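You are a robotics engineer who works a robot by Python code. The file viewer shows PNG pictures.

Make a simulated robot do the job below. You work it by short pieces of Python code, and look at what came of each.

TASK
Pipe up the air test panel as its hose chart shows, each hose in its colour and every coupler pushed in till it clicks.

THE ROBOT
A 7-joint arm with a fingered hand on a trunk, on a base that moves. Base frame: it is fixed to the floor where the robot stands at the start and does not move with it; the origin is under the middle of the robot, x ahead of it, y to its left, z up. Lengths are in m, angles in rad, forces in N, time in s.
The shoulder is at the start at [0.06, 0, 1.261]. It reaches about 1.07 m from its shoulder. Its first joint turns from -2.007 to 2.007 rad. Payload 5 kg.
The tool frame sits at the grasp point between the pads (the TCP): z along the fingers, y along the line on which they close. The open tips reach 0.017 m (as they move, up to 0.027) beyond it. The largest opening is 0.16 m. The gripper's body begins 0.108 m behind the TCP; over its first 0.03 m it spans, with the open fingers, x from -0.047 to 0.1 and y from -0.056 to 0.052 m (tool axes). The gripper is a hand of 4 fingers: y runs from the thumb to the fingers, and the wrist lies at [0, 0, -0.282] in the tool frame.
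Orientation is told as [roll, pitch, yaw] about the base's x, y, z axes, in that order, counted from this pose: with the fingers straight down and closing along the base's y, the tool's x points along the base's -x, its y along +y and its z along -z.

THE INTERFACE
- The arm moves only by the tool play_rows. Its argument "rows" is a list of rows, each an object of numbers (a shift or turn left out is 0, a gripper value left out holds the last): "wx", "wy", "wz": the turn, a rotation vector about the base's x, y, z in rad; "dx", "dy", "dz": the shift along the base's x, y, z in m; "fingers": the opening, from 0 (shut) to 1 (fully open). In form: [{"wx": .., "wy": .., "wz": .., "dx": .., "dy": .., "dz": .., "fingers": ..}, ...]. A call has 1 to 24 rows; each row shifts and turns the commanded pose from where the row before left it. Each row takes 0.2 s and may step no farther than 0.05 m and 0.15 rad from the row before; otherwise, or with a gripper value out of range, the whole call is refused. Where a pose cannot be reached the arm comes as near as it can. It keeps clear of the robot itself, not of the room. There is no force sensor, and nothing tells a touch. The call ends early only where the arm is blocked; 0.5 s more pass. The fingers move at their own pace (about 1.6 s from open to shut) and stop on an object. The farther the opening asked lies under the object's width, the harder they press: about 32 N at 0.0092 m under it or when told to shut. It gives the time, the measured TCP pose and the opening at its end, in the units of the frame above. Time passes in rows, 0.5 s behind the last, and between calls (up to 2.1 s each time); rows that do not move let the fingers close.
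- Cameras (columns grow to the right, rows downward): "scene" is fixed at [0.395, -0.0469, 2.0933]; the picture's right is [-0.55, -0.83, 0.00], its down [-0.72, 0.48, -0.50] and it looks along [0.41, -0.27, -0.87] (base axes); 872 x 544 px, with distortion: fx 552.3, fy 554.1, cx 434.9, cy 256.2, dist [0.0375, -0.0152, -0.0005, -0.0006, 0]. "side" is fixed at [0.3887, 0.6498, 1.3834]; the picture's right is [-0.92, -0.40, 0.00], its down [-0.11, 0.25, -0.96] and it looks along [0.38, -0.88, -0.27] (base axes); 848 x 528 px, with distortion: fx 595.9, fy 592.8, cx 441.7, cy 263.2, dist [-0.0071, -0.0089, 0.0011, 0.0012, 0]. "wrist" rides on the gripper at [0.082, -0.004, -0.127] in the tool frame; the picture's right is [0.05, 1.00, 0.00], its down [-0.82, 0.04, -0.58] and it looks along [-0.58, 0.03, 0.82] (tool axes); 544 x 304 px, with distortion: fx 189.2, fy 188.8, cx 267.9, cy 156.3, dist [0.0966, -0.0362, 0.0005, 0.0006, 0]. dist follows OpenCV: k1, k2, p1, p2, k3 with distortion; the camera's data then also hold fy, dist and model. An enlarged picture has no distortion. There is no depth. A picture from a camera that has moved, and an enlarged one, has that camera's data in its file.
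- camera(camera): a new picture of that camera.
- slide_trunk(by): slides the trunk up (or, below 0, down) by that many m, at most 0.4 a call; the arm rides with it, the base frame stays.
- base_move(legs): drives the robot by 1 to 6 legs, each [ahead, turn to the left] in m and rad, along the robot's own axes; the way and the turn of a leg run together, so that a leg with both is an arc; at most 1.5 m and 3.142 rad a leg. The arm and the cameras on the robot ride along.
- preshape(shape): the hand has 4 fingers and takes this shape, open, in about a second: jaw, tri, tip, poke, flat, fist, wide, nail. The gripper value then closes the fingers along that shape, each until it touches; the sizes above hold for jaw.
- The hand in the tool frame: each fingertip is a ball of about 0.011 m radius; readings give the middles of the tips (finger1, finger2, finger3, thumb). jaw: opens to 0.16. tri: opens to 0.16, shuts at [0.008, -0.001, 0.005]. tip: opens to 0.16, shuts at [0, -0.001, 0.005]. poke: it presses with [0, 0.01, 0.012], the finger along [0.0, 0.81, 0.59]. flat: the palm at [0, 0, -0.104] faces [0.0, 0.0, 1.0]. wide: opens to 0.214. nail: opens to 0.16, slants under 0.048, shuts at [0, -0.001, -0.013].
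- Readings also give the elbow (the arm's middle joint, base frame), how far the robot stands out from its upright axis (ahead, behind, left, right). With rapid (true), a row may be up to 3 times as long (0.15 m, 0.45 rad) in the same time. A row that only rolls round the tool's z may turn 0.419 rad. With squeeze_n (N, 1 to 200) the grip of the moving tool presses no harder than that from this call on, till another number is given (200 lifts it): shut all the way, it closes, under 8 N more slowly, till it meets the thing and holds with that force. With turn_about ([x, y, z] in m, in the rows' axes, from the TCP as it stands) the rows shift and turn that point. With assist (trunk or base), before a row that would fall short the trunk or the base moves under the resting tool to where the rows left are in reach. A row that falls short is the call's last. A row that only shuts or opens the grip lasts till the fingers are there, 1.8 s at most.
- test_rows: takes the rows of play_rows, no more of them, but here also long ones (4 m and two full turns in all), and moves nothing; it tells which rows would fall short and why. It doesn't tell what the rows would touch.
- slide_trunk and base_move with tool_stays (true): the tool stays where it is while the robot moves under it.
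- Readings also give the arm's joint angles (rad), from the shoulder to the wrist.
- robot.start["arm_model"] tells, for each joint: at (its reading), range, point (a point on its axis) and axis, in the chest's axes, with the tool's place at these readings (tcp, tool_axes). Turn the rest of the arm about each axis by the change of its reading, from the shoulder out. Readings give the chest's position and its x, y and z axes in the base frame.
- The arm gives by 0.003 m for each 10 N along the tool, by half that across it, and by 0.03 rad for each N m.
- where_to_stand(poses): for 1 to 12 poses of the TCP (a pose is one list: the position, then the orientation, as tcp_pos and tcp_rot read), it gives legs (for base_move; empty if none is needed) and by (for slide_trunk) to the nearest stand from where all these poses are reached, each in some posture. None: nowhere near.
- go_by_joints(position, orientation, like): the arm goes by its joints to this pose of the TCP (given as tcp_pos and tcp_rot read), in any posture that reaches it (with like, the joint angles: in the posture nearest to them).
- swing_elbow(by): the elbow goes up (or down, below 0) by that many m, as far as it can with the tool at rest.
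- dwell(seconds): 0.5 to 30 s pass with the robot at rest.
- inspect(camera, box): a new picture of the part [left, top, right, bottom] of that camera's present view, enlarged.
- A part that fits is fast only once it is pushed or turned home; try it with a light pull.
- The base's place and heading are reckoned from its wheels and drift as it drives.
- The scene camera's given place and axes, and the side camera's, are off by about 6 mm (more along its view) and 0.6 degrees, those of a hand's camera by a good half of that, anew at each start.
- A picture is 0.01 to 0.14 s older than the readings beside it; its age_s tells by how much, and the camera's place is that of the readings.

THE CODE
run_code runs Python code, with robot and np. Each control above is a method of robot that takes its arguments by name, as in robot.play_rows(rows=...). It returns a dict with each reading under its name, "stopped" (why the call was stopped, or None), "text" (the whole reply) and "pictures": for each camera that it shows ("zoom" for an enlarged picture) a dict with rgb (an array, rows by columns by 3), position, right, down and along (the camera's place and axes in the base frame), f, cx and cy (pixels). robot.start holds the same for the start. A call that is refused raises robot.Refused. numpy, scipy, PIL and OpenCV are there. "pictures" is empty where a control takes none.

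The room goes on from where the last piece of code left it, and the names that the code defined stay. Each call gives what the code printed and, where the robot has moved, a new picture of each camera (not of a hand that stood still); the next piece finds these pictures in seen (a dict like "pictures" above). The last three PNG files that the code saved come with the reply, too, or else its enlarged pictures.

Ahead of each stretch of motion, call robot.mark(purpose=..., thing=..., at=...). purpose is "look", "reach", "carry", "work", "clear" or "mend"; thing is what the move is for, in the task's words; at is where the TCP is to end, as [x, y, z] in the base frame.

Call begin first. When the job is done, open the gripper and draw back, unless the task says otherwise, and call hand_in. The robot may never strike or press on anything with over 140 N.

Request:
begin()

```text
The code runs in /workdir/runs/start0.
time: 0.0
tcp_pos: [0.3687, -0.5233, 1.2194]
tcp_rot: [0.001, 0.0, -0.001]
width: 0.1601
shape: jaw
fingertips: [[0.0302, 0.0892, 0.0062], [0.0002, 0.0897, 0.0076], [-0.0301, 0.0893, 0.0066], [-0.0007, -0.0927, 0.0034]]
joint angles: [0.471, 0.654, -0.897, 1.37, 0.024, 1.62, 2.855]
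elbow: [0.2745, -0.1437, 1.552]
trunk travel left (down, up): [-0.87, 0.12]
robot x, y, heading: [-0.0011, 0.002, -0.003]
stands out: [0.43, 0.302, 0.345, 0.632]
chest position: [0.0002, 0.0006, 1.2612]
chest axes: [[1.0, 0.0, 0.0], [0.0, 1.0, 0.0001], [0.0, -0.0001, 1.0]]
at 0 s; pictures: scene, wrist, side
```

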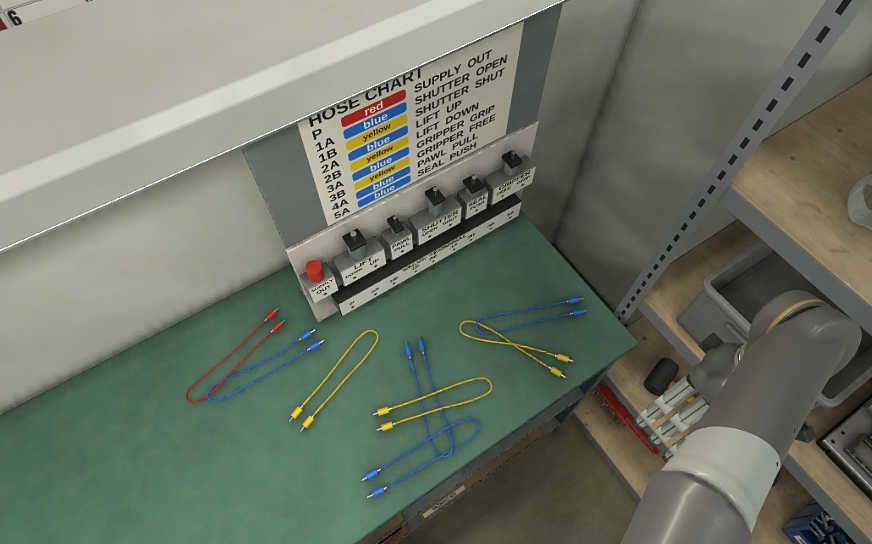

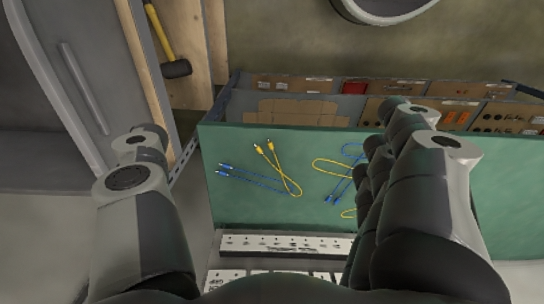

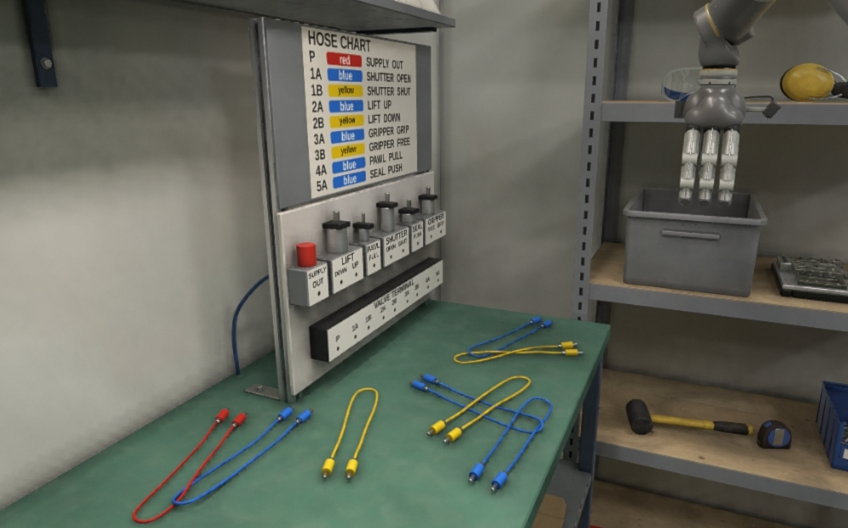

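```python
from PIL import Image
import json
print(robot.start.keys())
print(robot.start['arm_model'])
for k,v in robot.start['pictures'].items():
    print(k,{a:(b if a!='rgb' else b.shape) for a,b in v.items()})
z1=robot.inspect(camera='side',box=[280,20,460,210])
z2=robot.inspect(camera='side',box=[280,190,460,380])
z3=robot.inspect(camera='scene',box=[280,140,550,330])
for z in (z1,z2,z3):
    print(z['text']); print({a:(b if a!='rgb' else b.shape) for a,b in z['pictures']['zoom'].items()})
```

```text
dict_keys(['stopped', 'text', 'time', 'tcp_pos', 'tcp_rot', 'width', 'shape', 'fingertips', 'joint angles', 'elbow', 'trunk travel left (down, up)', 'robot x, y, heading', 'stands out', 'chest position', 'chest axes', 'pictures', 'arm_model'])
{'at': [0.47194, 0.65415, -0.89727, 1.36956, 0.02461, 1.62001, 2.85571], 'range': [[-1.95477, 1.95477], [-0.31416, 2.70526], [-2.56563, 2.56563], [0.03491, 2.56563], [-2.86234, 2.86234], [-2.86234, 2.86234], [-3.00197, 3.00197]], 'point': [[0.0599, 0.0001, -0.0999], [0.0599, 0.0001, 0.0001], [0.1228, -0.032, 0.0922], [0.273, -0.1433, 0.2921], [0.3175, -0.2673, 0.299], [0.3688, -0.5233, 0.242], [0.3688, -0.5234, 0.172]], 'axis': [[0.0, -0.0001, -1.0], [0.4547, 0.8907, -0.0001], [0.542, -0.2766, 0.7936], [0.8361, 0.2734, -0.4757], [0.192, -0.958, -0.2132], [0.8308, -0.2443, -0.5001], [0.0, -0.0001, -1.0]], 'slides': [False, False, False, False, False, False, False], 'tcp': [0.3688, -0.5234, -0.0397], 'tool_axes': [[-1.0, 0.0001, 0.0], [0.0001, 1.0, -0.0001], [0.0, -0.0001, -1.0]]}
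scene {'position': array([ 0.395 , -0.0469,  2.0933]), 'right': array([-0.5525, -0.8335,  0.    ]), 'down': array([-0.7233,  0.4794, -0.4971]), 'along': array([ 0.4143, -0.2746, -0.8677]), 'f': 552.3, 'cx': 434.9, 'cy': 256.2, 'fy': 554.1, 'dist': array([ 0.0375, -0.0152, -0.0005, -0.0006,  0.    ]), 'model': 'radial', 'age_s': 0.077, 'rgb': (544, 872, 3)}
wrist {'position': array([ 0.2873, -0.5284,  1.349 ]), 'right': array([-5.090e-02,  9.987e-01,  5.000e-04]), 'down': array([0.8162, 0.0413, 0.5763]), 'along': array([ 0.5755,  0.0296, -0.8172]), 'f': 189.2, 'cx': 267.9, 'cy': 156.3, 'fy': 188.8, 'dist': array([ 0.0966, -0.0362,  0.0005,  0.0006,  0.    ]), 'model': 'radial', 'age_s': 0.018, 'rgb': (304, 544, 3)}
side {'position': array([0.3887, 0.6498, 1.3834]), 'right': array([-0.9167, -0.3995,  0.    ]), 'down': array([-0.1081,  0.2481, -0.9627]), 'along': array([ 0.3846, -0.8825, -0.2706]), 'f': 595.9, 'cx': 441.7, 'cy': 263.2, 'fy': 592.8, 'dist': array([-0.0071, -0.0089,  0.0011,  0.0012,  0.    ]), 'model': 'radial', 'age_s': 0.071, 'rgb': (528, 848, 3)}
2.74 times; it has an f, cx and cy of its own
{'position': array([0.3887, 0.6498, 1.3834]), 'right': array([-0.9167, -0.3995,  0.    ]), 'down': array([-0.1081,  0.2481, -0.9627]), 'along': array([ 0.3846, -0.8825, -0.2706]), 'f': 1634.9, 'cx': 621.7, 'cy': 673.6, 'age_s': 0.071, 'rgb': (527, 848, 3)}
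2.75 times; it has an f, cx and cy of its own
{'position': array([0.3887, 0.6498, 1.3834]), 'right': array([-0.9167, -0.3995,  0.    ]), 'down': array([-0.1081,  0.2481, -0.9627]), 'along': array([ 0.3846, -0.8825, -0.2706]), 'f': 1641.5, 'cx': 621.9, 'cy': 203.1, 'age_s': 0.071, 'rgb': (527, 848, 3)}
2.88 times; it has an f, cx and cy of its own
{'position': array([ 0.395 , -0.0469,  2.0933]), 'right': array([-0.5525, -0.8335,  0.    ]), 'down': array([-0.7233,  0.4794, -0.4971]), 'along': array([ 0.4143, -0.2746, -0.8677]), 'f': 1592.0, 'cx': 492.8, 'cy': 333.1, 'age_s': 0.077, 'rgb': (545, 872, 3)}
at 0 s; pictures: 002_zoom.png, 003_zoom.png, 004_zoom.png
```

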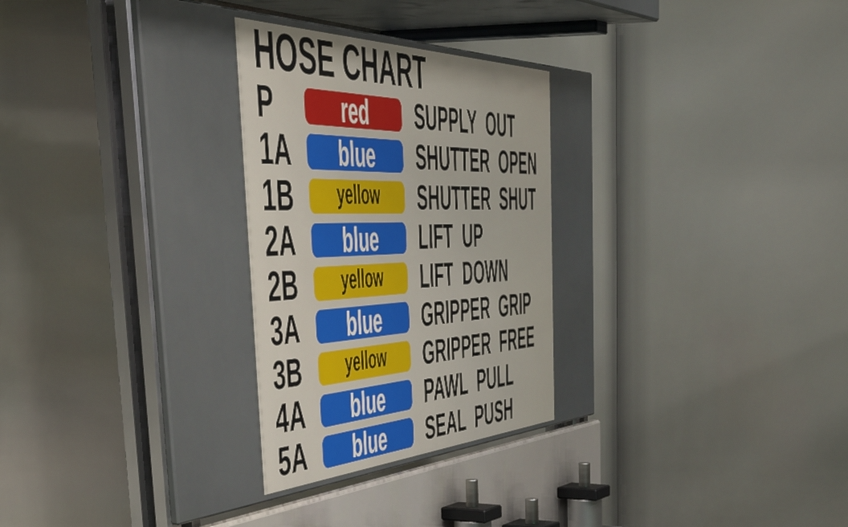

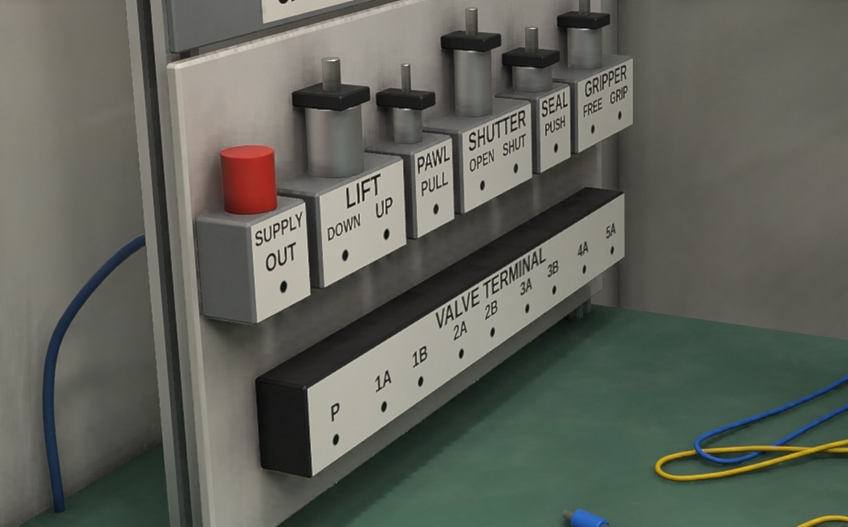

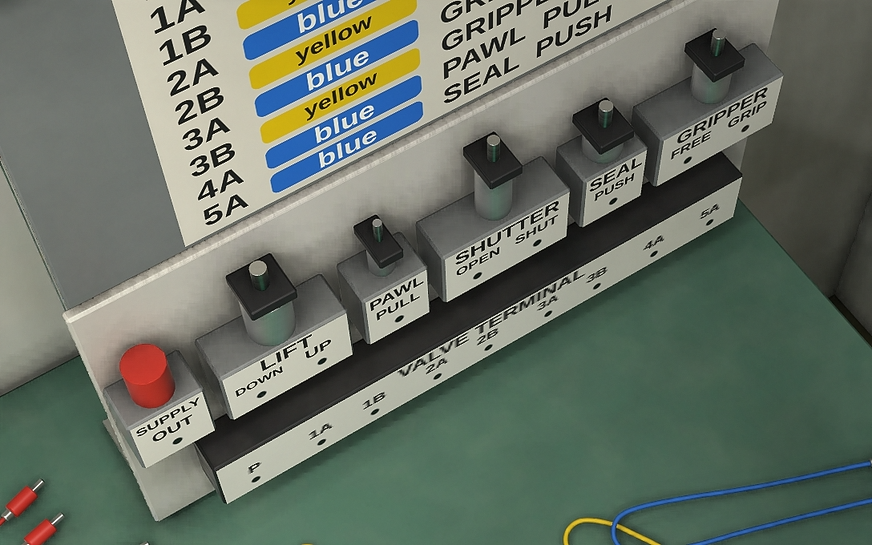

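```python
z1=robot.inspect(camera='scene',box=[170,290,400,450])
z2=robot.inspect(camera='scene',box=[340,320,540,510])
z3=robot.inspect(camera='scene',box=[440,270,620,400])
```

```text
at 0 s; pictures: 005_zoom.png, 006_zoom.png, 007_zoom.png
```

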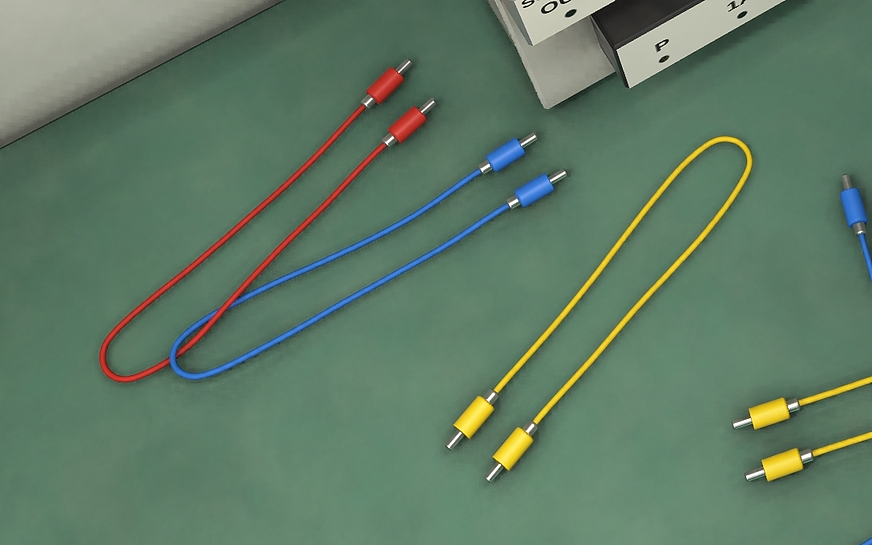

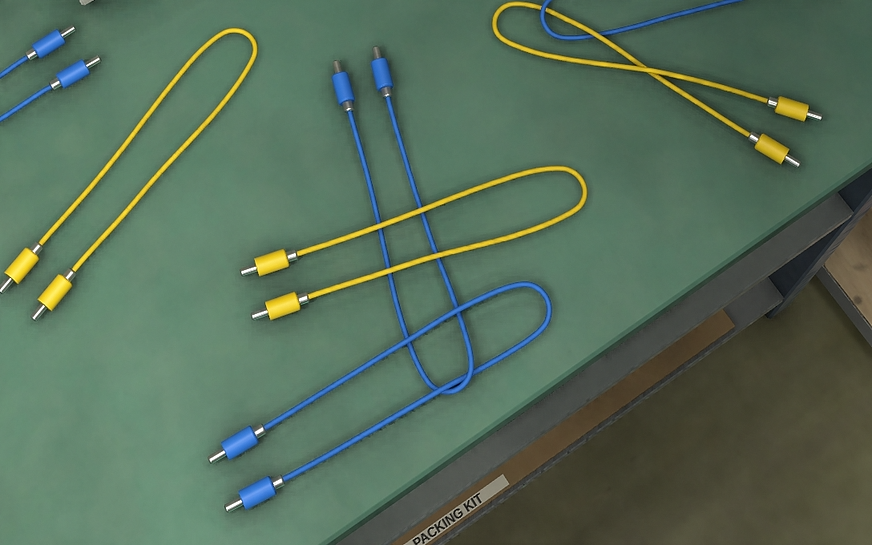

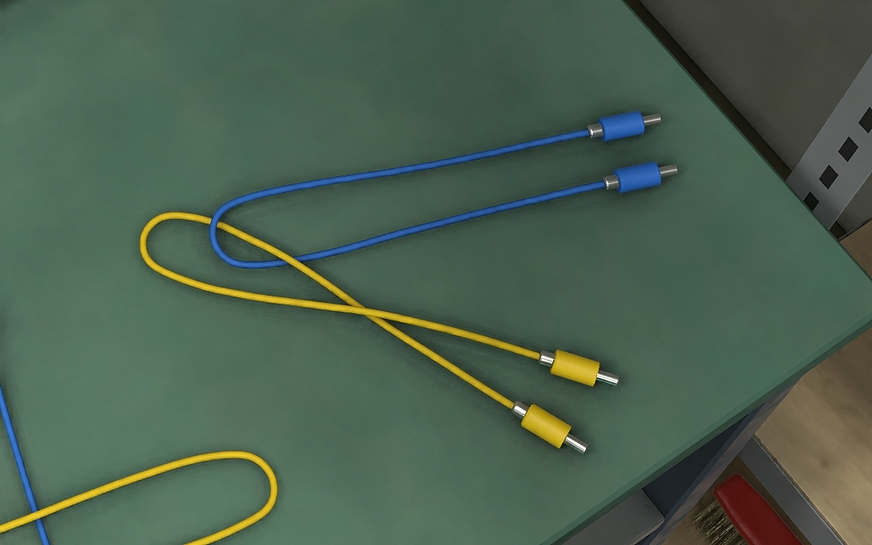

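```python
z1=robot.inspect(camera='scene',box=[0,300,390,544])
z2=robot.inspect(camera='side',box=[0,250,440,528])
z3=robot.inspect(camera='side',box=[400,280,848,528])
```

```text
at 0 s; pictures: 008_zoom.png, 009_zoom.png, 010_zoom.png
```

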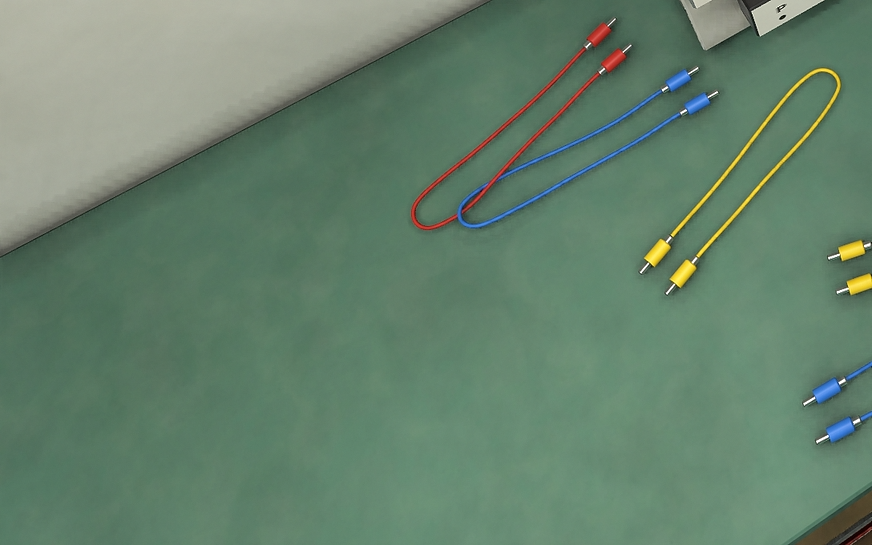

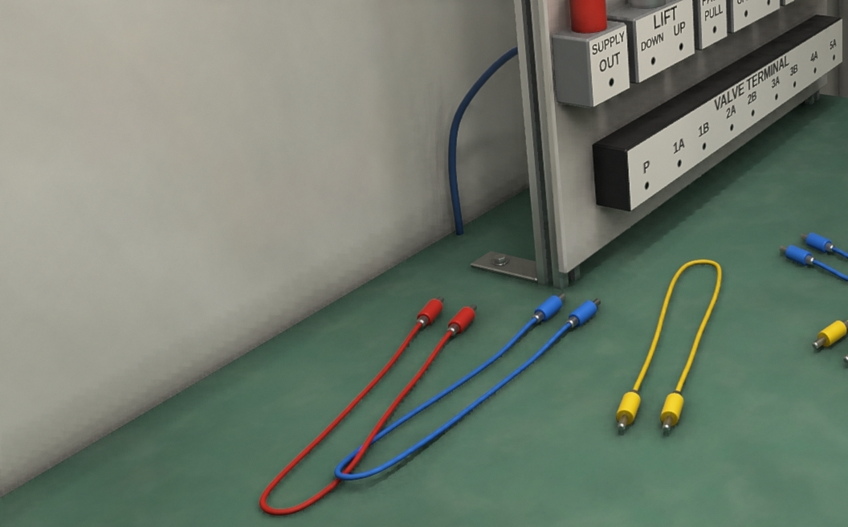

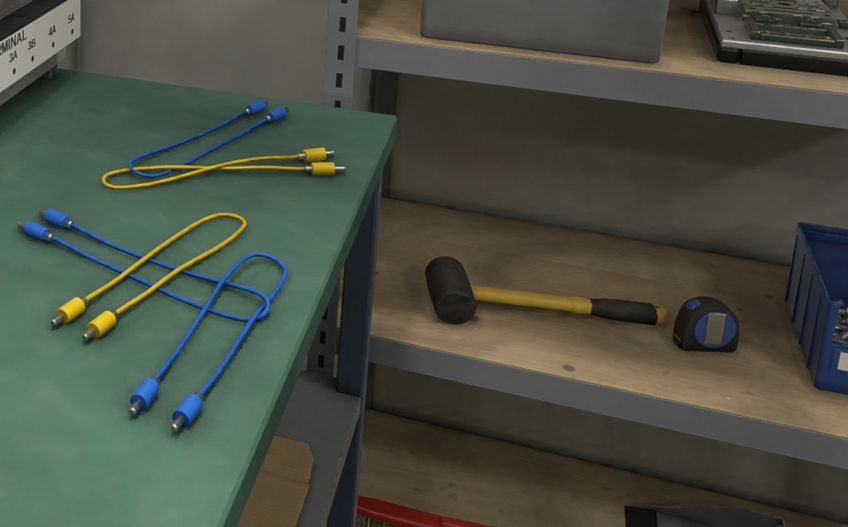

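```python
import cv2
from scipy.optimize import least_squares
from scipy.spatial.transform import Rotation as Rot
np.set_printoptions(precision=4,suppress=True,linewidth=160)
S0=robot.start['pictures']
def camK(c):
    return np.array([[c['f'],0,c['cx']],[0,c.get('fy',c['f']),c['cy']],[0,0,1.]])
def camR(c):
    M=np.array([c['right'],c['down'],c['along']]);u,s,vt=np.linalg.svd(M);return u@vt
def ray(c,uv):
    d=c.get('dist',None)
    p=cv2.undistortPoints(np.array([[uv]],float),camK(c),None if d is None else np.array(d,float))[0,0]
    v=camR(c).T@np.array([p[0],p[1],1]);return np.array(c['position']),v/np.linalg.norm(v)
def proj(c,P):
    P=np.atleast_2d(np.array(P,float))
    X=(P-c['position'])@camR(c).T
    d=c.get('dist',None)
    return cv2.projectPoints(X,np.zeros(3),np.zeros(3),camK(c),None if d is None else np.array(d,float))[0][:,0]
def tri(rs):
    A=np.zeros((3,3));b=np.zeros(3)
    for o,v in rs:
        M=np.eye(3)-np.outer(v,v);A+=M;b+=M@o
    P=np.linalg.solve(A,b)
    return P,[np.linalg.norm(np.cross(P-o,v)) for o,v in rs]
def onz(c,uv,z):
    o,v=ray(c,uv);return o+v*(z-o[2])/v[2]
sc,sd=S0['scene'],S0['side']
for n,a,b in [('corner',(637,343),(610,325)),('red1',(271,314),(222,415)),('Y',(296,412),(328,467)),('B',(372,474),(477,472)),('Bright',(574,300),(535,320)),('P',(353,305),(337,349)),('5A',(513,214),(439,280)),('sup',(325,293),(318,292))]:
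    print(n,tri([ray(sc,a),ray(sd,b)]))
```

```text
corner (array([ 0.5366, -0.6992,  0.8672]), [np.float64(0.011502610098580453), np.float64(0.011502610098580357)])
red1 (array([ 1.0698, -0.0151,  0.8704]), [np.float64(0.006479830851381991), np.float64(0.0064798308513821685)])
Y (array([0.8255, 0.0379, 0.8724]), [np.float64(0.006048286082077254), np.float64(0.006048286082077208)])
B (array([ 0.6259, -0.037 ,  0.8719]), [np.float64(0.0077764389516948), np.float64(0.007776438951694801)])
Bright (array([ 0.7012, -0.6464,  0.8722]), [np.float64(0.012057418679651549), np.float64(0.012057418679651636)])
P (array([ 0.9483, -0.1819,  0.9431]), [np.float64(0.007429127471696919), np.float64(0.007429127471696854)])
5A (array([ 0.948 , -0.6402,  0.942 ]), [np.float64(0.009758705646894359), np.float64(0.009758705646894468)])
sup (array([ 0.9456, -0.1319,  1.0666]), [np.float64(0.007795492905052931), np.float64(0.007795492905052728)])
at 0 s; pictures: none, as the robot has not moved
```

```python
for uv in [(0,410),(0,543),(360,543),(250,283),(520,205),(637,343)]:
    print('scene',uv,onz(sc,uv,0.865))
for uv in [(0,510),(0,527),(520,527),(270,355),(440,303)]:
    print('side',uv,onz(sd,uv,0.865))
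z1=robot.inspect(camera='side',box=[590,0,848,310])
z2=robot.inspect(camera='wrist',box=[180,50,544,290])
z3=robot.inspect(camera='scene',box=[360,330,720,544])
```

```text
scene (0, 410) [1.1832 0.5651 0.865 ]
scene (0, 543) [0.914 0.623 0.865]
scene (360, 543) [0.5234 0.0442 0.865 ]
scene (250, 283) [ 1.1713 -0.0107  0.865 ]
scene (520, 205) [ 0.9869 -0.7152  0.865 ]
scene (637, 343) [ 0.5253 -0.7011  0.865 ]
side (0, 510) [1.1774 0.2823 0.865 ]
side (0, 527) [1.1438 0.3025 0.865 ]
side (520, 527) [0.549  0.0384 0.865 ]
side (270, 355) [ 1.1698 -0.2502  0.865 ]
side (440, 303) [ 0.9763 -0.6874  0.865 ]
at 0 s; pictures: 011_zoom.png, 012_zoom.png, 013_zoom.png
```

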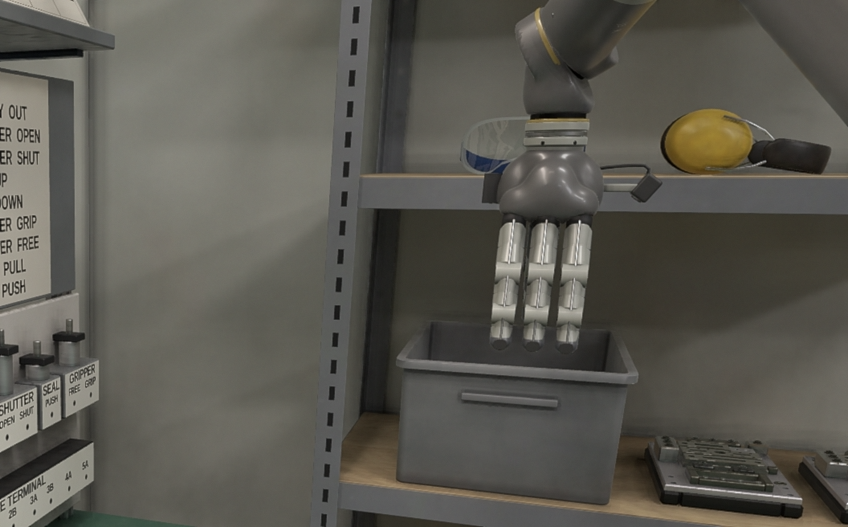

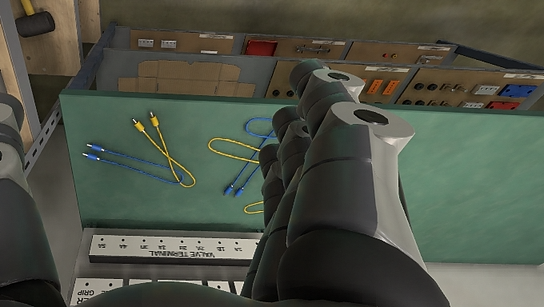

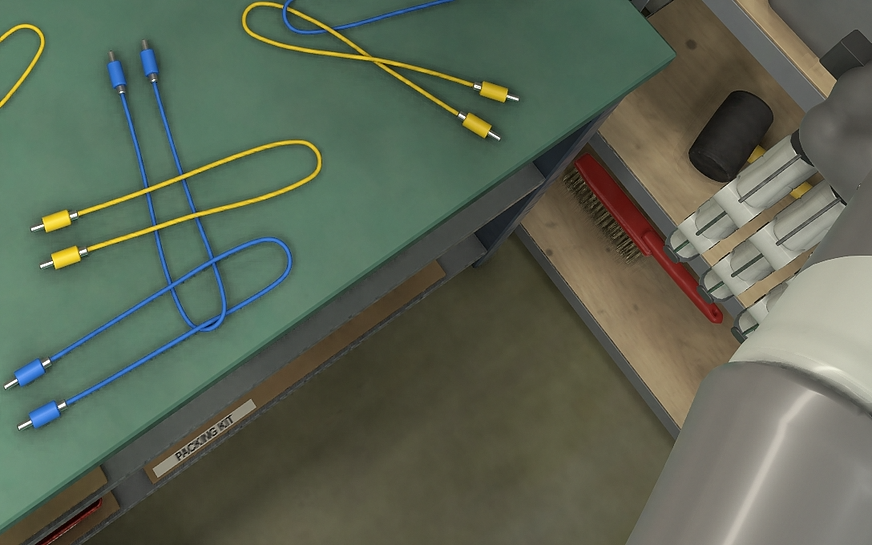

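```python
def ortho(c,x0,x1,y0,y1,z,res=0.002):
    xs=np.arange(x1,x0,-res);ys=np.arange(y1,y0,-res)
    X,Y=np.meshgrid(xs,ys,indexing='ij')
    P=np.stack([X.ravel(),Y.ravel(),np.full(X.size,z)],1)
    Xc=(P-c['position'])@camR(c).T
    uv=proj(c,P).reshape(X.shape+(2,)).astype(np.float32)
    bad=((Xc[:,2]<0.01)|(np.hypot(Xc[:,0],Xc[:,1])/Xc[:,2]>1.75)).reshape(X.shape)
    uv[bad]=-10
    return cv2.remap(c['rgb'],uv[...,0],uv[...,1],cv2.INTER_CUBIC)
ims=[ortho(S0[k],0.3,1.3,-0.9,1.2,0.865,0.0025) for k in ('scene','side','wrist')]
Image.fromarray(np.vstack(ims)).save('o.png')
```

```text
at 0 s; pictures: o.png
```

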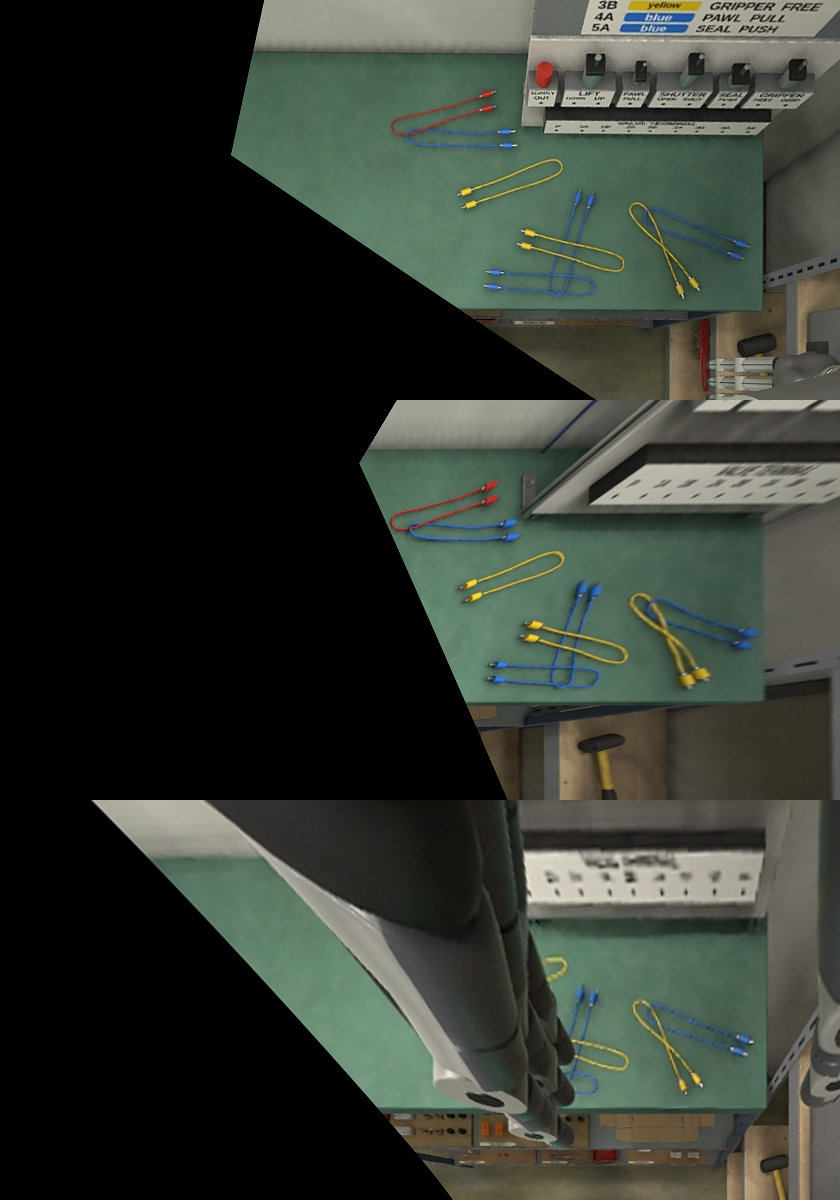

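```python
def zoom(cam,P=None,uv=None,k=6.0):
    c=CUR[cam]
    if uv is None: uv=proj(c,P)[0]
    H,W=c['rgb'].shape[:2]
    w,h=W/k/2,H/k/2
    u=min(max(uv[0],w),W-w);v=min(max(uv[1],h),H-h)
    r=robot.inspect(camera=cam,box=[float(u-w),float(v-h),float(u+w),float(v+h)])
    return r['pictures']['zoom']
CUR=dict(S0)
a=zoom('scene',uv=(380,420));b=zoom('side',uv=(460,455));c=zoom('side',uv=(345,310))
for z in (a,b,c): print(z['f'],z['cx'],z['cy'],z['rgb'].shape)
```

```text
3322.5 764.8 -705.7 (545, 872, 3)
3542.3 315.8 -882.6 (527, 848, 3)
3542.3 999.7 -16.3 (527, 848, 3)
at 0 s; pictures: 014_zoom.png, 015_zoom.png, 016_zoom.png
```

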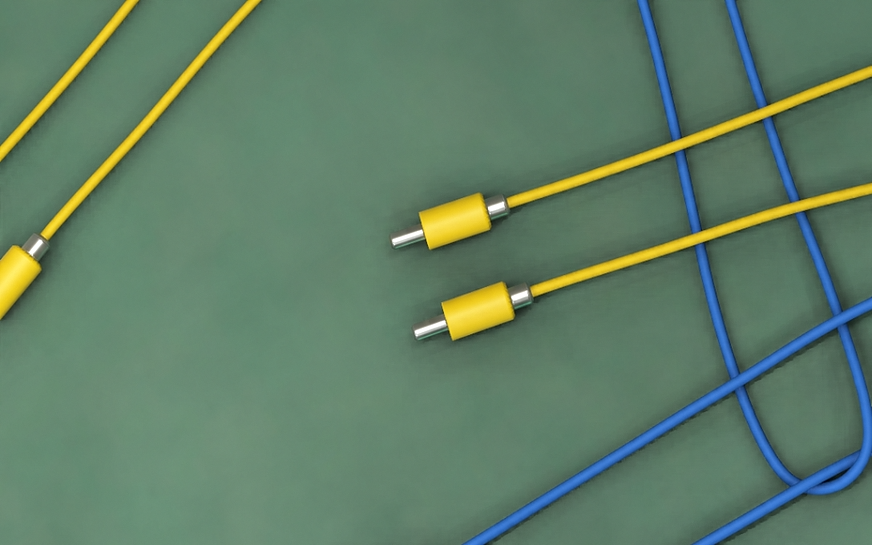

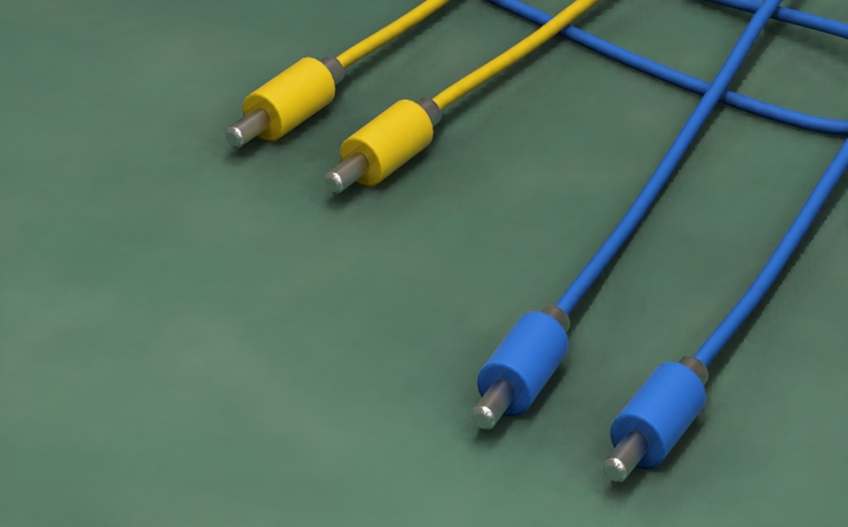

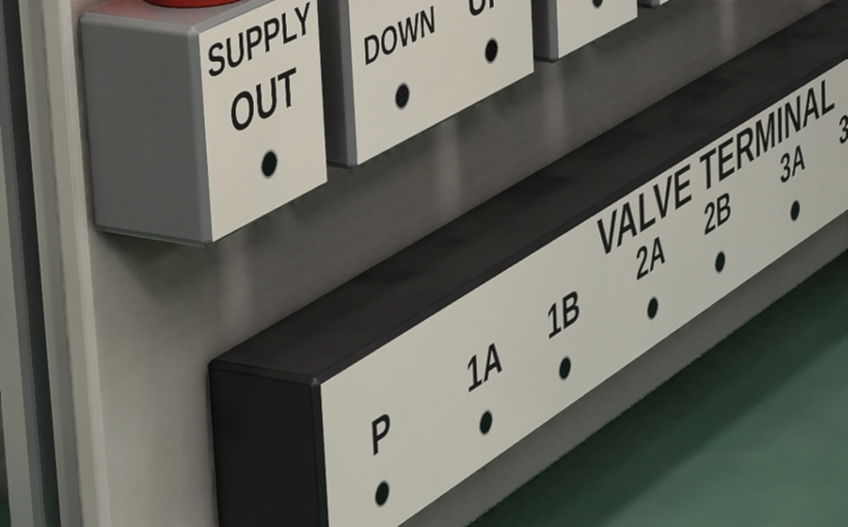

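```python
from scipy import ndimage as ndi
LOW=['P','1A','1B','2A','2B','3A','3B','4A','5A']
UP=['OUT','DOWN','UP','PULL','OPEN','SHUT','PUSH','FREE','GRIP']
zs_sd=dict(position=sd['position'],right=sd['right'],down=sd['down'],along=sd['along'],f=1641.5,cx=621.9,cy=203.1)
zs_sc=dict(position=sc['position'],right=sc['right'],down=sc['down'],along=sc['along'],f=1592.0,cx=492.8,cy=333.1)
g_sd=[(335,440),(384,406),(420,381),(461,353),(492,332),(527,308),(554,289),(584,269),(612,250),(283,286),(345,255),(386,234),(436,209),(482,185),(515,169),(556,147),(593,128),(619,115)]
g_sc=[(256,479),(322,442),(375,412),(437,376),(489,347),(548,314),(597,286),(654,254),(709,222),(177,440),(261,394),(322,360),(399,318),(477,275),(537,242),(613,201),(687,160),(745,128)]
def blob(z,uv,r=22):
    g=z['rgb'].astype(float).mean(2)
    u,v=int(round(uv[0])),int(round(uv[1]))
    w=g[v-r:v+r+1,u-r:u+r+1]
    bg=np.percentile(w,75);mn=w[r-6:r+7,r-6:r+7].min()
    lab,n=ndi.label(w<(bg+mn)/2)
    best=min(range(1,n+1),key=lambda i:np.hypot(*(np.array(ndi.center_of_mass(lab==i))-r)))
    m=ndi.binary_dilation(lab==best,iterations=2)
    wt=np.clip((bg-w)/(bg-mn),0,0.85)*m
    cy,cx=ndi.center_of_mass(wt)
    return np.array([u-r+cx,v-r+cy]),(lab==best).sum()
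def norm(z,uv):
    o,v=ray(z,uv);x=camR(z)@v;return x[:2]/x[2]
OBS={'scene':{},'side':{}}
for cam,zs,g in (('side',zs_sd,g_sd),('scene',zs_sc,g_sc)):
    for n,uv in zip(LOW+UP,g):
        o,v=ray(zs,uv);P=o+v
        z=zoom(cam,P);p=proj(z,P)[0]
        q,a=blob(z,p)
        OBS[cam][n]=norm(z,q)
        print(cam,n,q-p,a)
def nray(c,n):
    v=camR(c).T@np.array([n[0],n[1],1]);return np.array(c['position']),v/np.linalg.norm(v)
for n in LOW+UP:
    P,e=tri([nray(sc,OBS['scene'][n]),nray(sd,OBS['side'][n])]);print(n,P,round(e[0],4))
Image.fromarray(z['rgb']).save('a.png')
```

```text
side P [ 1.137  -1.4038] 238
side 1A [-0.6885  0.825 ] 203
side 1B [0.6503 0.1058] 186
side 2A [-0.1304  0.567 ] 158
side 2B [ 0.4924 -0.0129] 149
side 3A [-0.0145  0.1088] 130
side 3B [-0.2663  1.3028] 111
side 4A [-0.1332  0.1083] 102
side 5A [-0.1972 -0.1619] 93
side OUT [0.4156 1.1739] 293
side DOWN [-0.3     0.0499] 245
side UP [0.3916 0.0887] 213
side PULL [-0.8642 -0.2256] 192
side OPEN [0.148  0.1722] 163
side SHUT [ 1.091  -1.7954] 147
side PUSH [-0.8709  1.5942] 117
side FREE [-1.0688  2.0421] 102
side GRIP [0.9836 0.5152] 95
scene P [-0.709  -0.0336] 126
scene 1A [-1.3075 -0.1724] 121
scene 1B [-0.8237 -0.6896] 118
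scene 2A [0.4069 0.4852] 112
scene 2B [-1.8267  0.9248] 111
scene 3A [-0.1511 -0.9139] 104
scene 3B [-0.7355 -0.0751] 103
scene 4A [-0.4869 -0.7692] 98
scene 5A [1.1005 0.1147] 93
scene OUT [0.7141 1.1779] 173
scene DOWN [0.7445 0.7094] 164
scene UP [-0.3157  2.1234] 158
scene PULL [0.2471 1.1463] 151
scene OPEN [0.3777 1.1718] 143
scene SHUT [-0.3397  1.626 ] 136
scene PUSH [-0.2468  0.0481] 131
scene FREE [ 1.2352 -0.3175] 125
scene GRIP [0.2243 0.4991] 118
P [ 0.9434 -0.1779  0.9464] 0.0078
1A [ 0.9433 -0.2377  0.9463] 0.0083
1B [ 0.9433 -0.2874  0.9463] 0.0087
2A [ 0.9433 -0.3471  0.9462] 0.0091
2B [ 0.9432 -0.3968  0.9461] 0.0094
3A [ 0.9431 -0.4565  0.9462] 0.0098
3B [ 0.943  -0.5062  0.9462] 0.0102
4A [ 0.9429 -0.5658  0.9462] 0.0105
5A [ 0.9427 -0.6254  0.9462] 0.0109
OUT [ 0.9446 -0.132   1.0645] 0.0073
DOWN [ 0.9447 -0.2007  1.0645] 0.0079
UP [ 0.9447 -0.2517  1.0643] 0.0082
PULL [ 0.9446 -0.3185  1.0642] 0.0087
OPEN [ 0.9445 -0.3881  1.0643] 0.0092
SHUT [ 0.9444 -0.4429  1.0643] 0.0095
PUSH [ 0.9442 -0.5145  1.0643] 0.01
FREE [ 0.944  -0.5873  1.0643] 0.0105
GRIP [ 0.9439 -0.6448  1.0644] 0.0109
at 0 s; pictures: a.png
```

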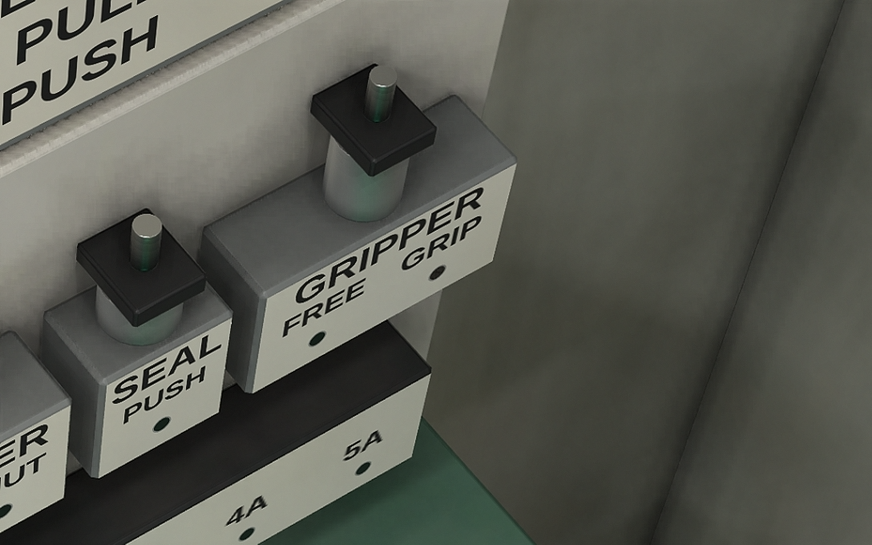

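```python
zw=robot.inspect(camera='wrist',box=[220,0,480,140])['pictures']['zoom']
zw2=robot.inspect(camera='wrist',box=[60,100,220,210])['pictures']['zoom']
zs=robot.inspect(camera='side',box=[640,60,790,220])['pictures']['zoom']
print({a:b for a,b in zw.items() if a!='rgb'})
print({a:b for a,b in zs.items() if a!='rgb'})
print(robot.where_to_stand(poses=[[1.07,-0.015,0.877,0,0,0],[0.93,-0.645,1.064,0,0,0]])['text'])
```

```text
{'position': array([ 0.2873, -0.5284,  1.349 ]), 'right': array([-0.0509,  0.9987,  0.0005]), 'down': array([0.8162, 0.0413, 0.5763]), 'along': array([ 0.5755,  0.0296, -0.8172]), 'f': 415.5, 'cx': 104.4, 'cy': 334.6, 'age_s': 0.018}
{'position': array([0.3887, 0.6498, 1.3834]), 'right': array([-0.9167, -0.3995,  0.    ]), 'down': array([-0.1081,  0.2481, -0.9627]), 'along': array([ 0.3846, -0.8825, -0.2706]), 'f': 1938.3, 'cx': -467.2, 'cy': 668.3, 'age_s': 0.071}
legs: None
by: None
at 0 s; pictures: scene, wrist, side, 053_zoom.png, 054_zoom.png, 055_zoom.png
```

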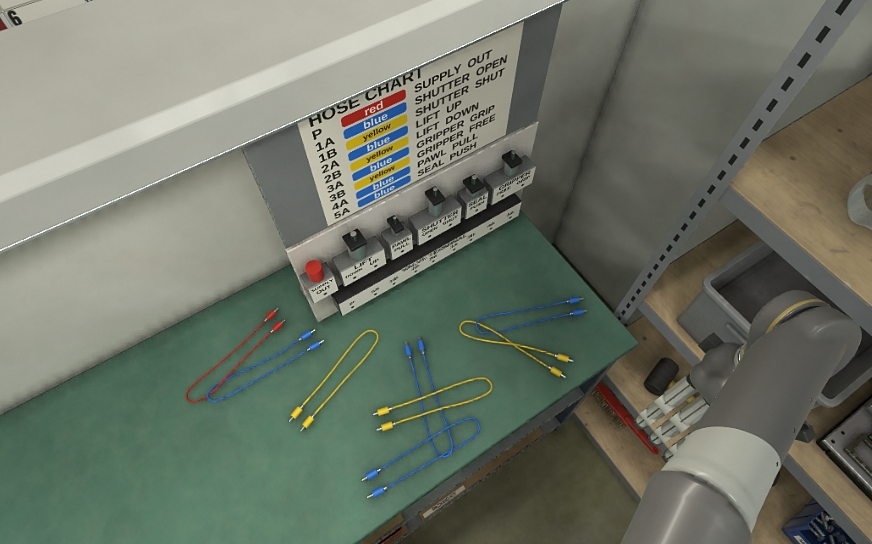

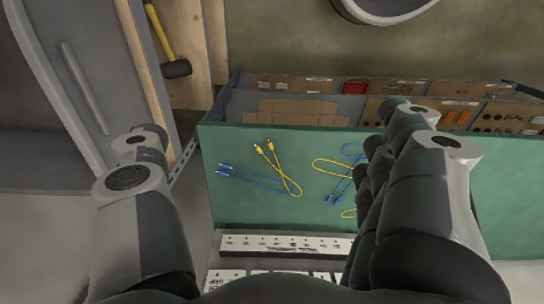

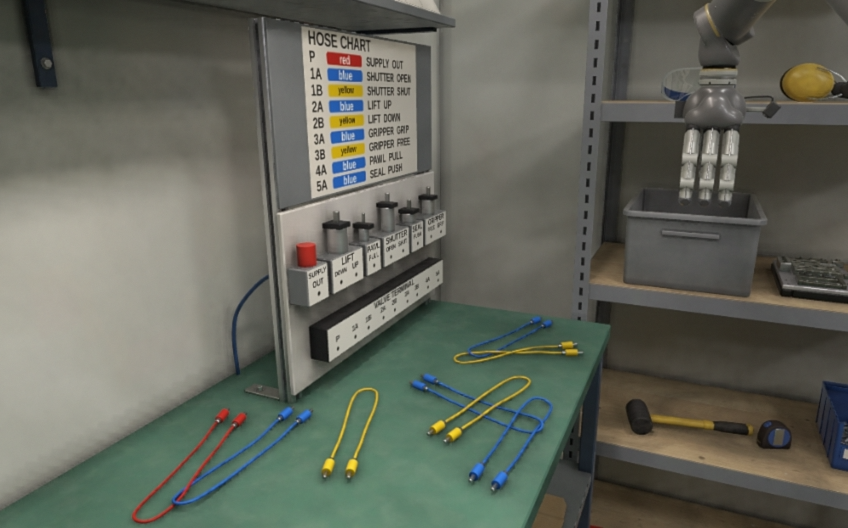

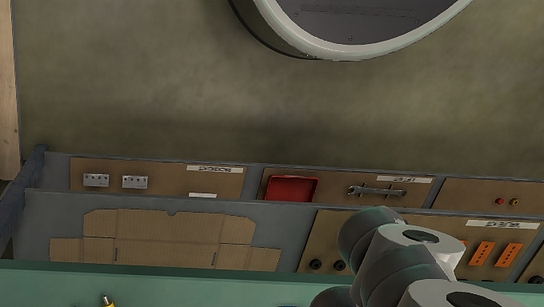

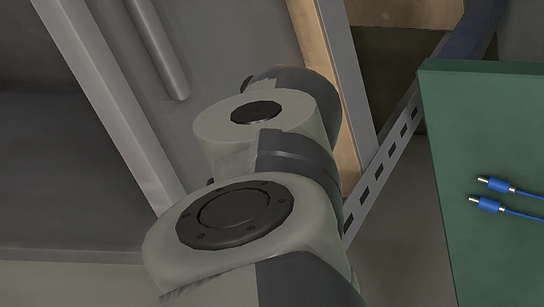

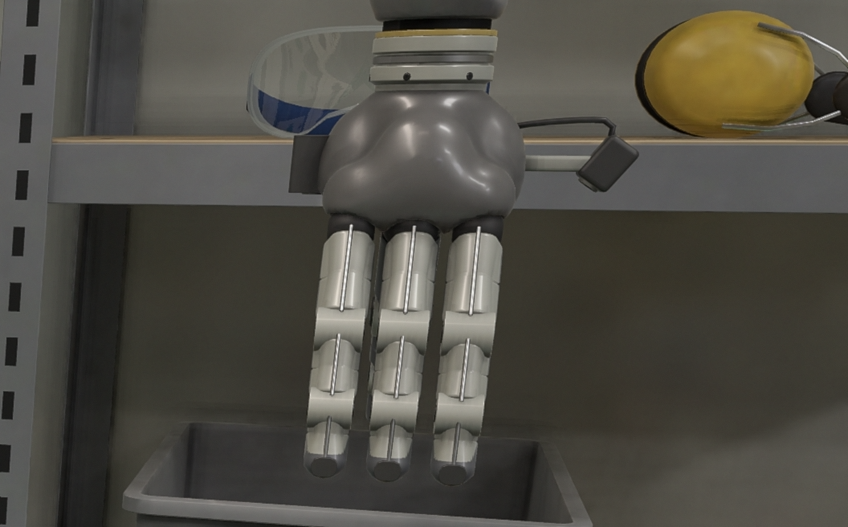

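```python
for z in (0.02,0.1,0.2,0.25,0.3):
    pts=np.array([onz(zw,uv,z) for uv in [(254,0),(275,30),(305,52),(345,61),(400,50),(440,28),(472,0)]])
    pb=np.array([onz(zw,uv,z) for uv in [(229,0),(245,25),(270,47),(300,58)]])
    print(z,np.hypot(pts[:,0],pts[:,1]),np.hypot(pb[:,0],pb[:,1]))
for z in (0.15,0.2,0.3,0.5,0.6): print(z,onz(zw,(45,151),z),onz(zw,(540,182),z),onz(zw,(28,189),z),onz(zw,(540,218),z))
print(onz(zw,(0,259),0.865),onz(zw,(310,273),0.865))
AM=robot.start['arm_model']
q0=np.array(AM['at']);RNG=np.array(AM['range']);PT=np.array(AM['point']);AX=np.array(AM['axis']);AX/=np.linalg.norm(AX,axis=1)[:,None]
T0=np.array(AM['tcp']);R0=np.array(AM['tool_axes']).T
def rv(v): return Rot.from_rotvec(v).as_matrix()
def fk(q,full=False):
    R=np.eye(3);t=np.zeros(3);ps=[];ax=[]
    for i in range(7):
        ps.append(R@PT[i]+t);ax.append(R@AX[i])
        Ri=rv(AX[i]*(q[i]-q0[i]));t=t+R@(PT[i]-Ri@PT[i]);R=R@Ri
    if full: return R@T0+t,R@R0,np.array(ps),np.array(ax)
    return R@T0+t,R@R0
RD=np.diag([-1.,1,-1])
def rpy2R(r): return Rot.from_euler('xyz',r).as_matrix()@RD
def R2rpy(R): return Rot.from_matrix(R@RD.T).as_euler('xyz')
qq=np.zeros(7);p,R,ps,ax=fk(qq,True);print(p,R,ps,ax,sep='\n')
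qs=np.linspace(0.035,2.5,50)
print([(round(a,2),round(np.linalg.norm(fk([0,0,0,a,0,0,0],True)[2][5]-PT[1]),3)) for a in qs[:16]])
```

```text
0.02 [0.2429 0.2565 0.2828 0.319  0.3665 0.3969 0.415 ] [0.2896 0.2889 0.2917 0.2965]
0.1 [0.2625 0.2694 0.2845 0.3064 0.3369 0.357  0.3681] [0.3078 0.3046 0.3016 0.2982]
0.2 [0.2877 0.2882 0.2916 0.297  0.306  0.3123 0.3134] [0.3306 0.3252 0.3166 0.3049]
0.25 [0.3005 0.2985 0.2971 0.2953 0.2938 0.2928 0.2885] [0.3421 0.3358 0.3251 0.3101]
0.3 [0.3135 0.3094 0.3038 0.2955 0.2842 0.2758 0.2658] [0.3537 0.3467 0.3342 0.3164]
0.15 [ 0.5358 -0.6753  0.15  ] [0.5466 0.7092 0.15  ] [ 0.6389 -0.7265  0.15  ] [0.6465 0.7767 0.15  ]
0.2 [ 0.5254 -0.6692  0.2   ] [0.5358 0.6576 0.2   ] [ 0.6242 -0.7183  0.2   ] [0.6316 0.7223 0.2   ]
0.3 [ 0.5047 -0.6569  0.3   ] [0.5142 0.5544 0.3   ] [ 0.5949 -0.7018  0.3   ] [0.6016 0.6134 0.3   ]
0.5 [ 0.4632 -0.6324  0.5   ] [0.4709 0.3479 0.5   ] [ 0.5362 -0.6687  0.5   ] [0.5417 0.3957 0.5   ]
0.6 [ 0.4425 -0.6202  0.6   ] [0.4493 0.2447 0.6   ] [ 0.5069 -0.6522  0.6   ] [0.5117 0.2869 0.6   ]
[ 0.5181 -0.6485  0.865 ] [ 0.5176 -0.2507  0.865 ]
[0.0599 0.0003 1.0618]
[[-0.     -1.      0.    ]
 [ 1.     -0.      0.0001]
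 [-0.0001  0.      1.    ]]
[[ 0.0599  0.0001 -0.0999]
 [ 0.0599  0.0001  0.0001]
 [ 0.0599  0.0001  0.1162]
 [ 0.0994  0.0002  0.387 ]
 [ 0.0599  0.0002  0.5128]
 [ 0.06    0.0003  0.7801]
 [ 0.0599  0.0003  0.8501]]
[[ 0.     -0.0001 -1.    ]
 [ 0.0001  1.     -0.0001]
 [ 0.      0.0001  1.    ]
 [ 0.0002  1.     -0.0001]
 [ 0.0001  0.0001  1.    ]
 [ 0.      0.866   0.5001]
 [ 0.      0.0001  1.    ]]
[(np.float64(0.04), np.float64(0.781)), (np.float64(0.09), np.float64(0.783)), (np.float64(0.14), np.float64(0.784)), (np.float64(0.19), np.float64(0.784)), (np.float64(0.24), np.float64(0.784)), (np.float64(0.29), np.float64(0.783)), (np.float64(0.34), np.float64(0.782)), (np.float64(0.39), np.float64(0.781)), (np.float64(0.44), np.float64(0.779)), (np.float64(0.49), np.float64(0.776)), (np.float64(0.54), np.float64(0.773)), (np.float64(0.59), np.float64(0.769)), (np.float64(0.64), np.float64(0.765)), (np.float64(0.69), np.float64(0.761)), (np.float64(0.74), np.float64(0.756)), (np.float64(0.79), np.float64(0.75))]
at 0 s; pictures: none, as the robot has not moved
```

```python
# keep calibration views of the start pose
CAL0=dict(wrist_lo=robot.inspect(camera='wrist',box=[205,215,365,304])['pictures']['zoom'],
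          wrist_c=robot.inspect(camera='wrist',box=[195,115,355,215])['pictures']['zoom'])
robot.mark(purpose='reach',thing='hose coupler',at=[0.3687,-0.5233,1.2194])
r=robot.preshape(shape='tip')
print(r['text'])
LAST=r
z1=robot.inspect(camera='side',box=[640,60,790,220])['pictures']['zoom']
z2=robot.inspect(camera='scene',box=[590,320,800,490])['pictures']['zoom']
Image.fromarray(z1['rgb']).save('a.png');Image.fromarray(z2['rgb']).save('b.png');Image.fromarray(CAL0['wrist_lo']['rgb']).save('c.png')
```

```text
time: 0.9
tcp_pos: [0.3687, -0.5234, 1.2194]
tcp_rot: [0.001, 0.0, -0.001]
width: 0.1601
shape: tip
fingertips: [[0.03, 0.1175, -0.0093], [0.0002, 0.0897, 0.0076], [-0.03, 0.1179, -0.0086], [0.0001, -0.0925, 0.0039]]
joint angles: [0.473, 0.654, -0.897, 1.37, 0.024, 1.62, 2.855]
elbow: [0.2718, -0.1469, 1.5542]
trunk travel left (down, up): [-0.87, 0.12]
robot x, y, heading: [-0.0011, 0.002, -0.003]
stands out: [0.43, 0.302, 0.345, 0.632]
chest position: [0.0002, 0.0005, 1.2612]
chest axes: [[1.0, 0.0, -0.0001], [0.0, 1.0, 0.0001], [0.0001, -0.0001, 1.0]]
at 1 s; pictures: scene, wrist, side, a.png, b.png, c.png
```

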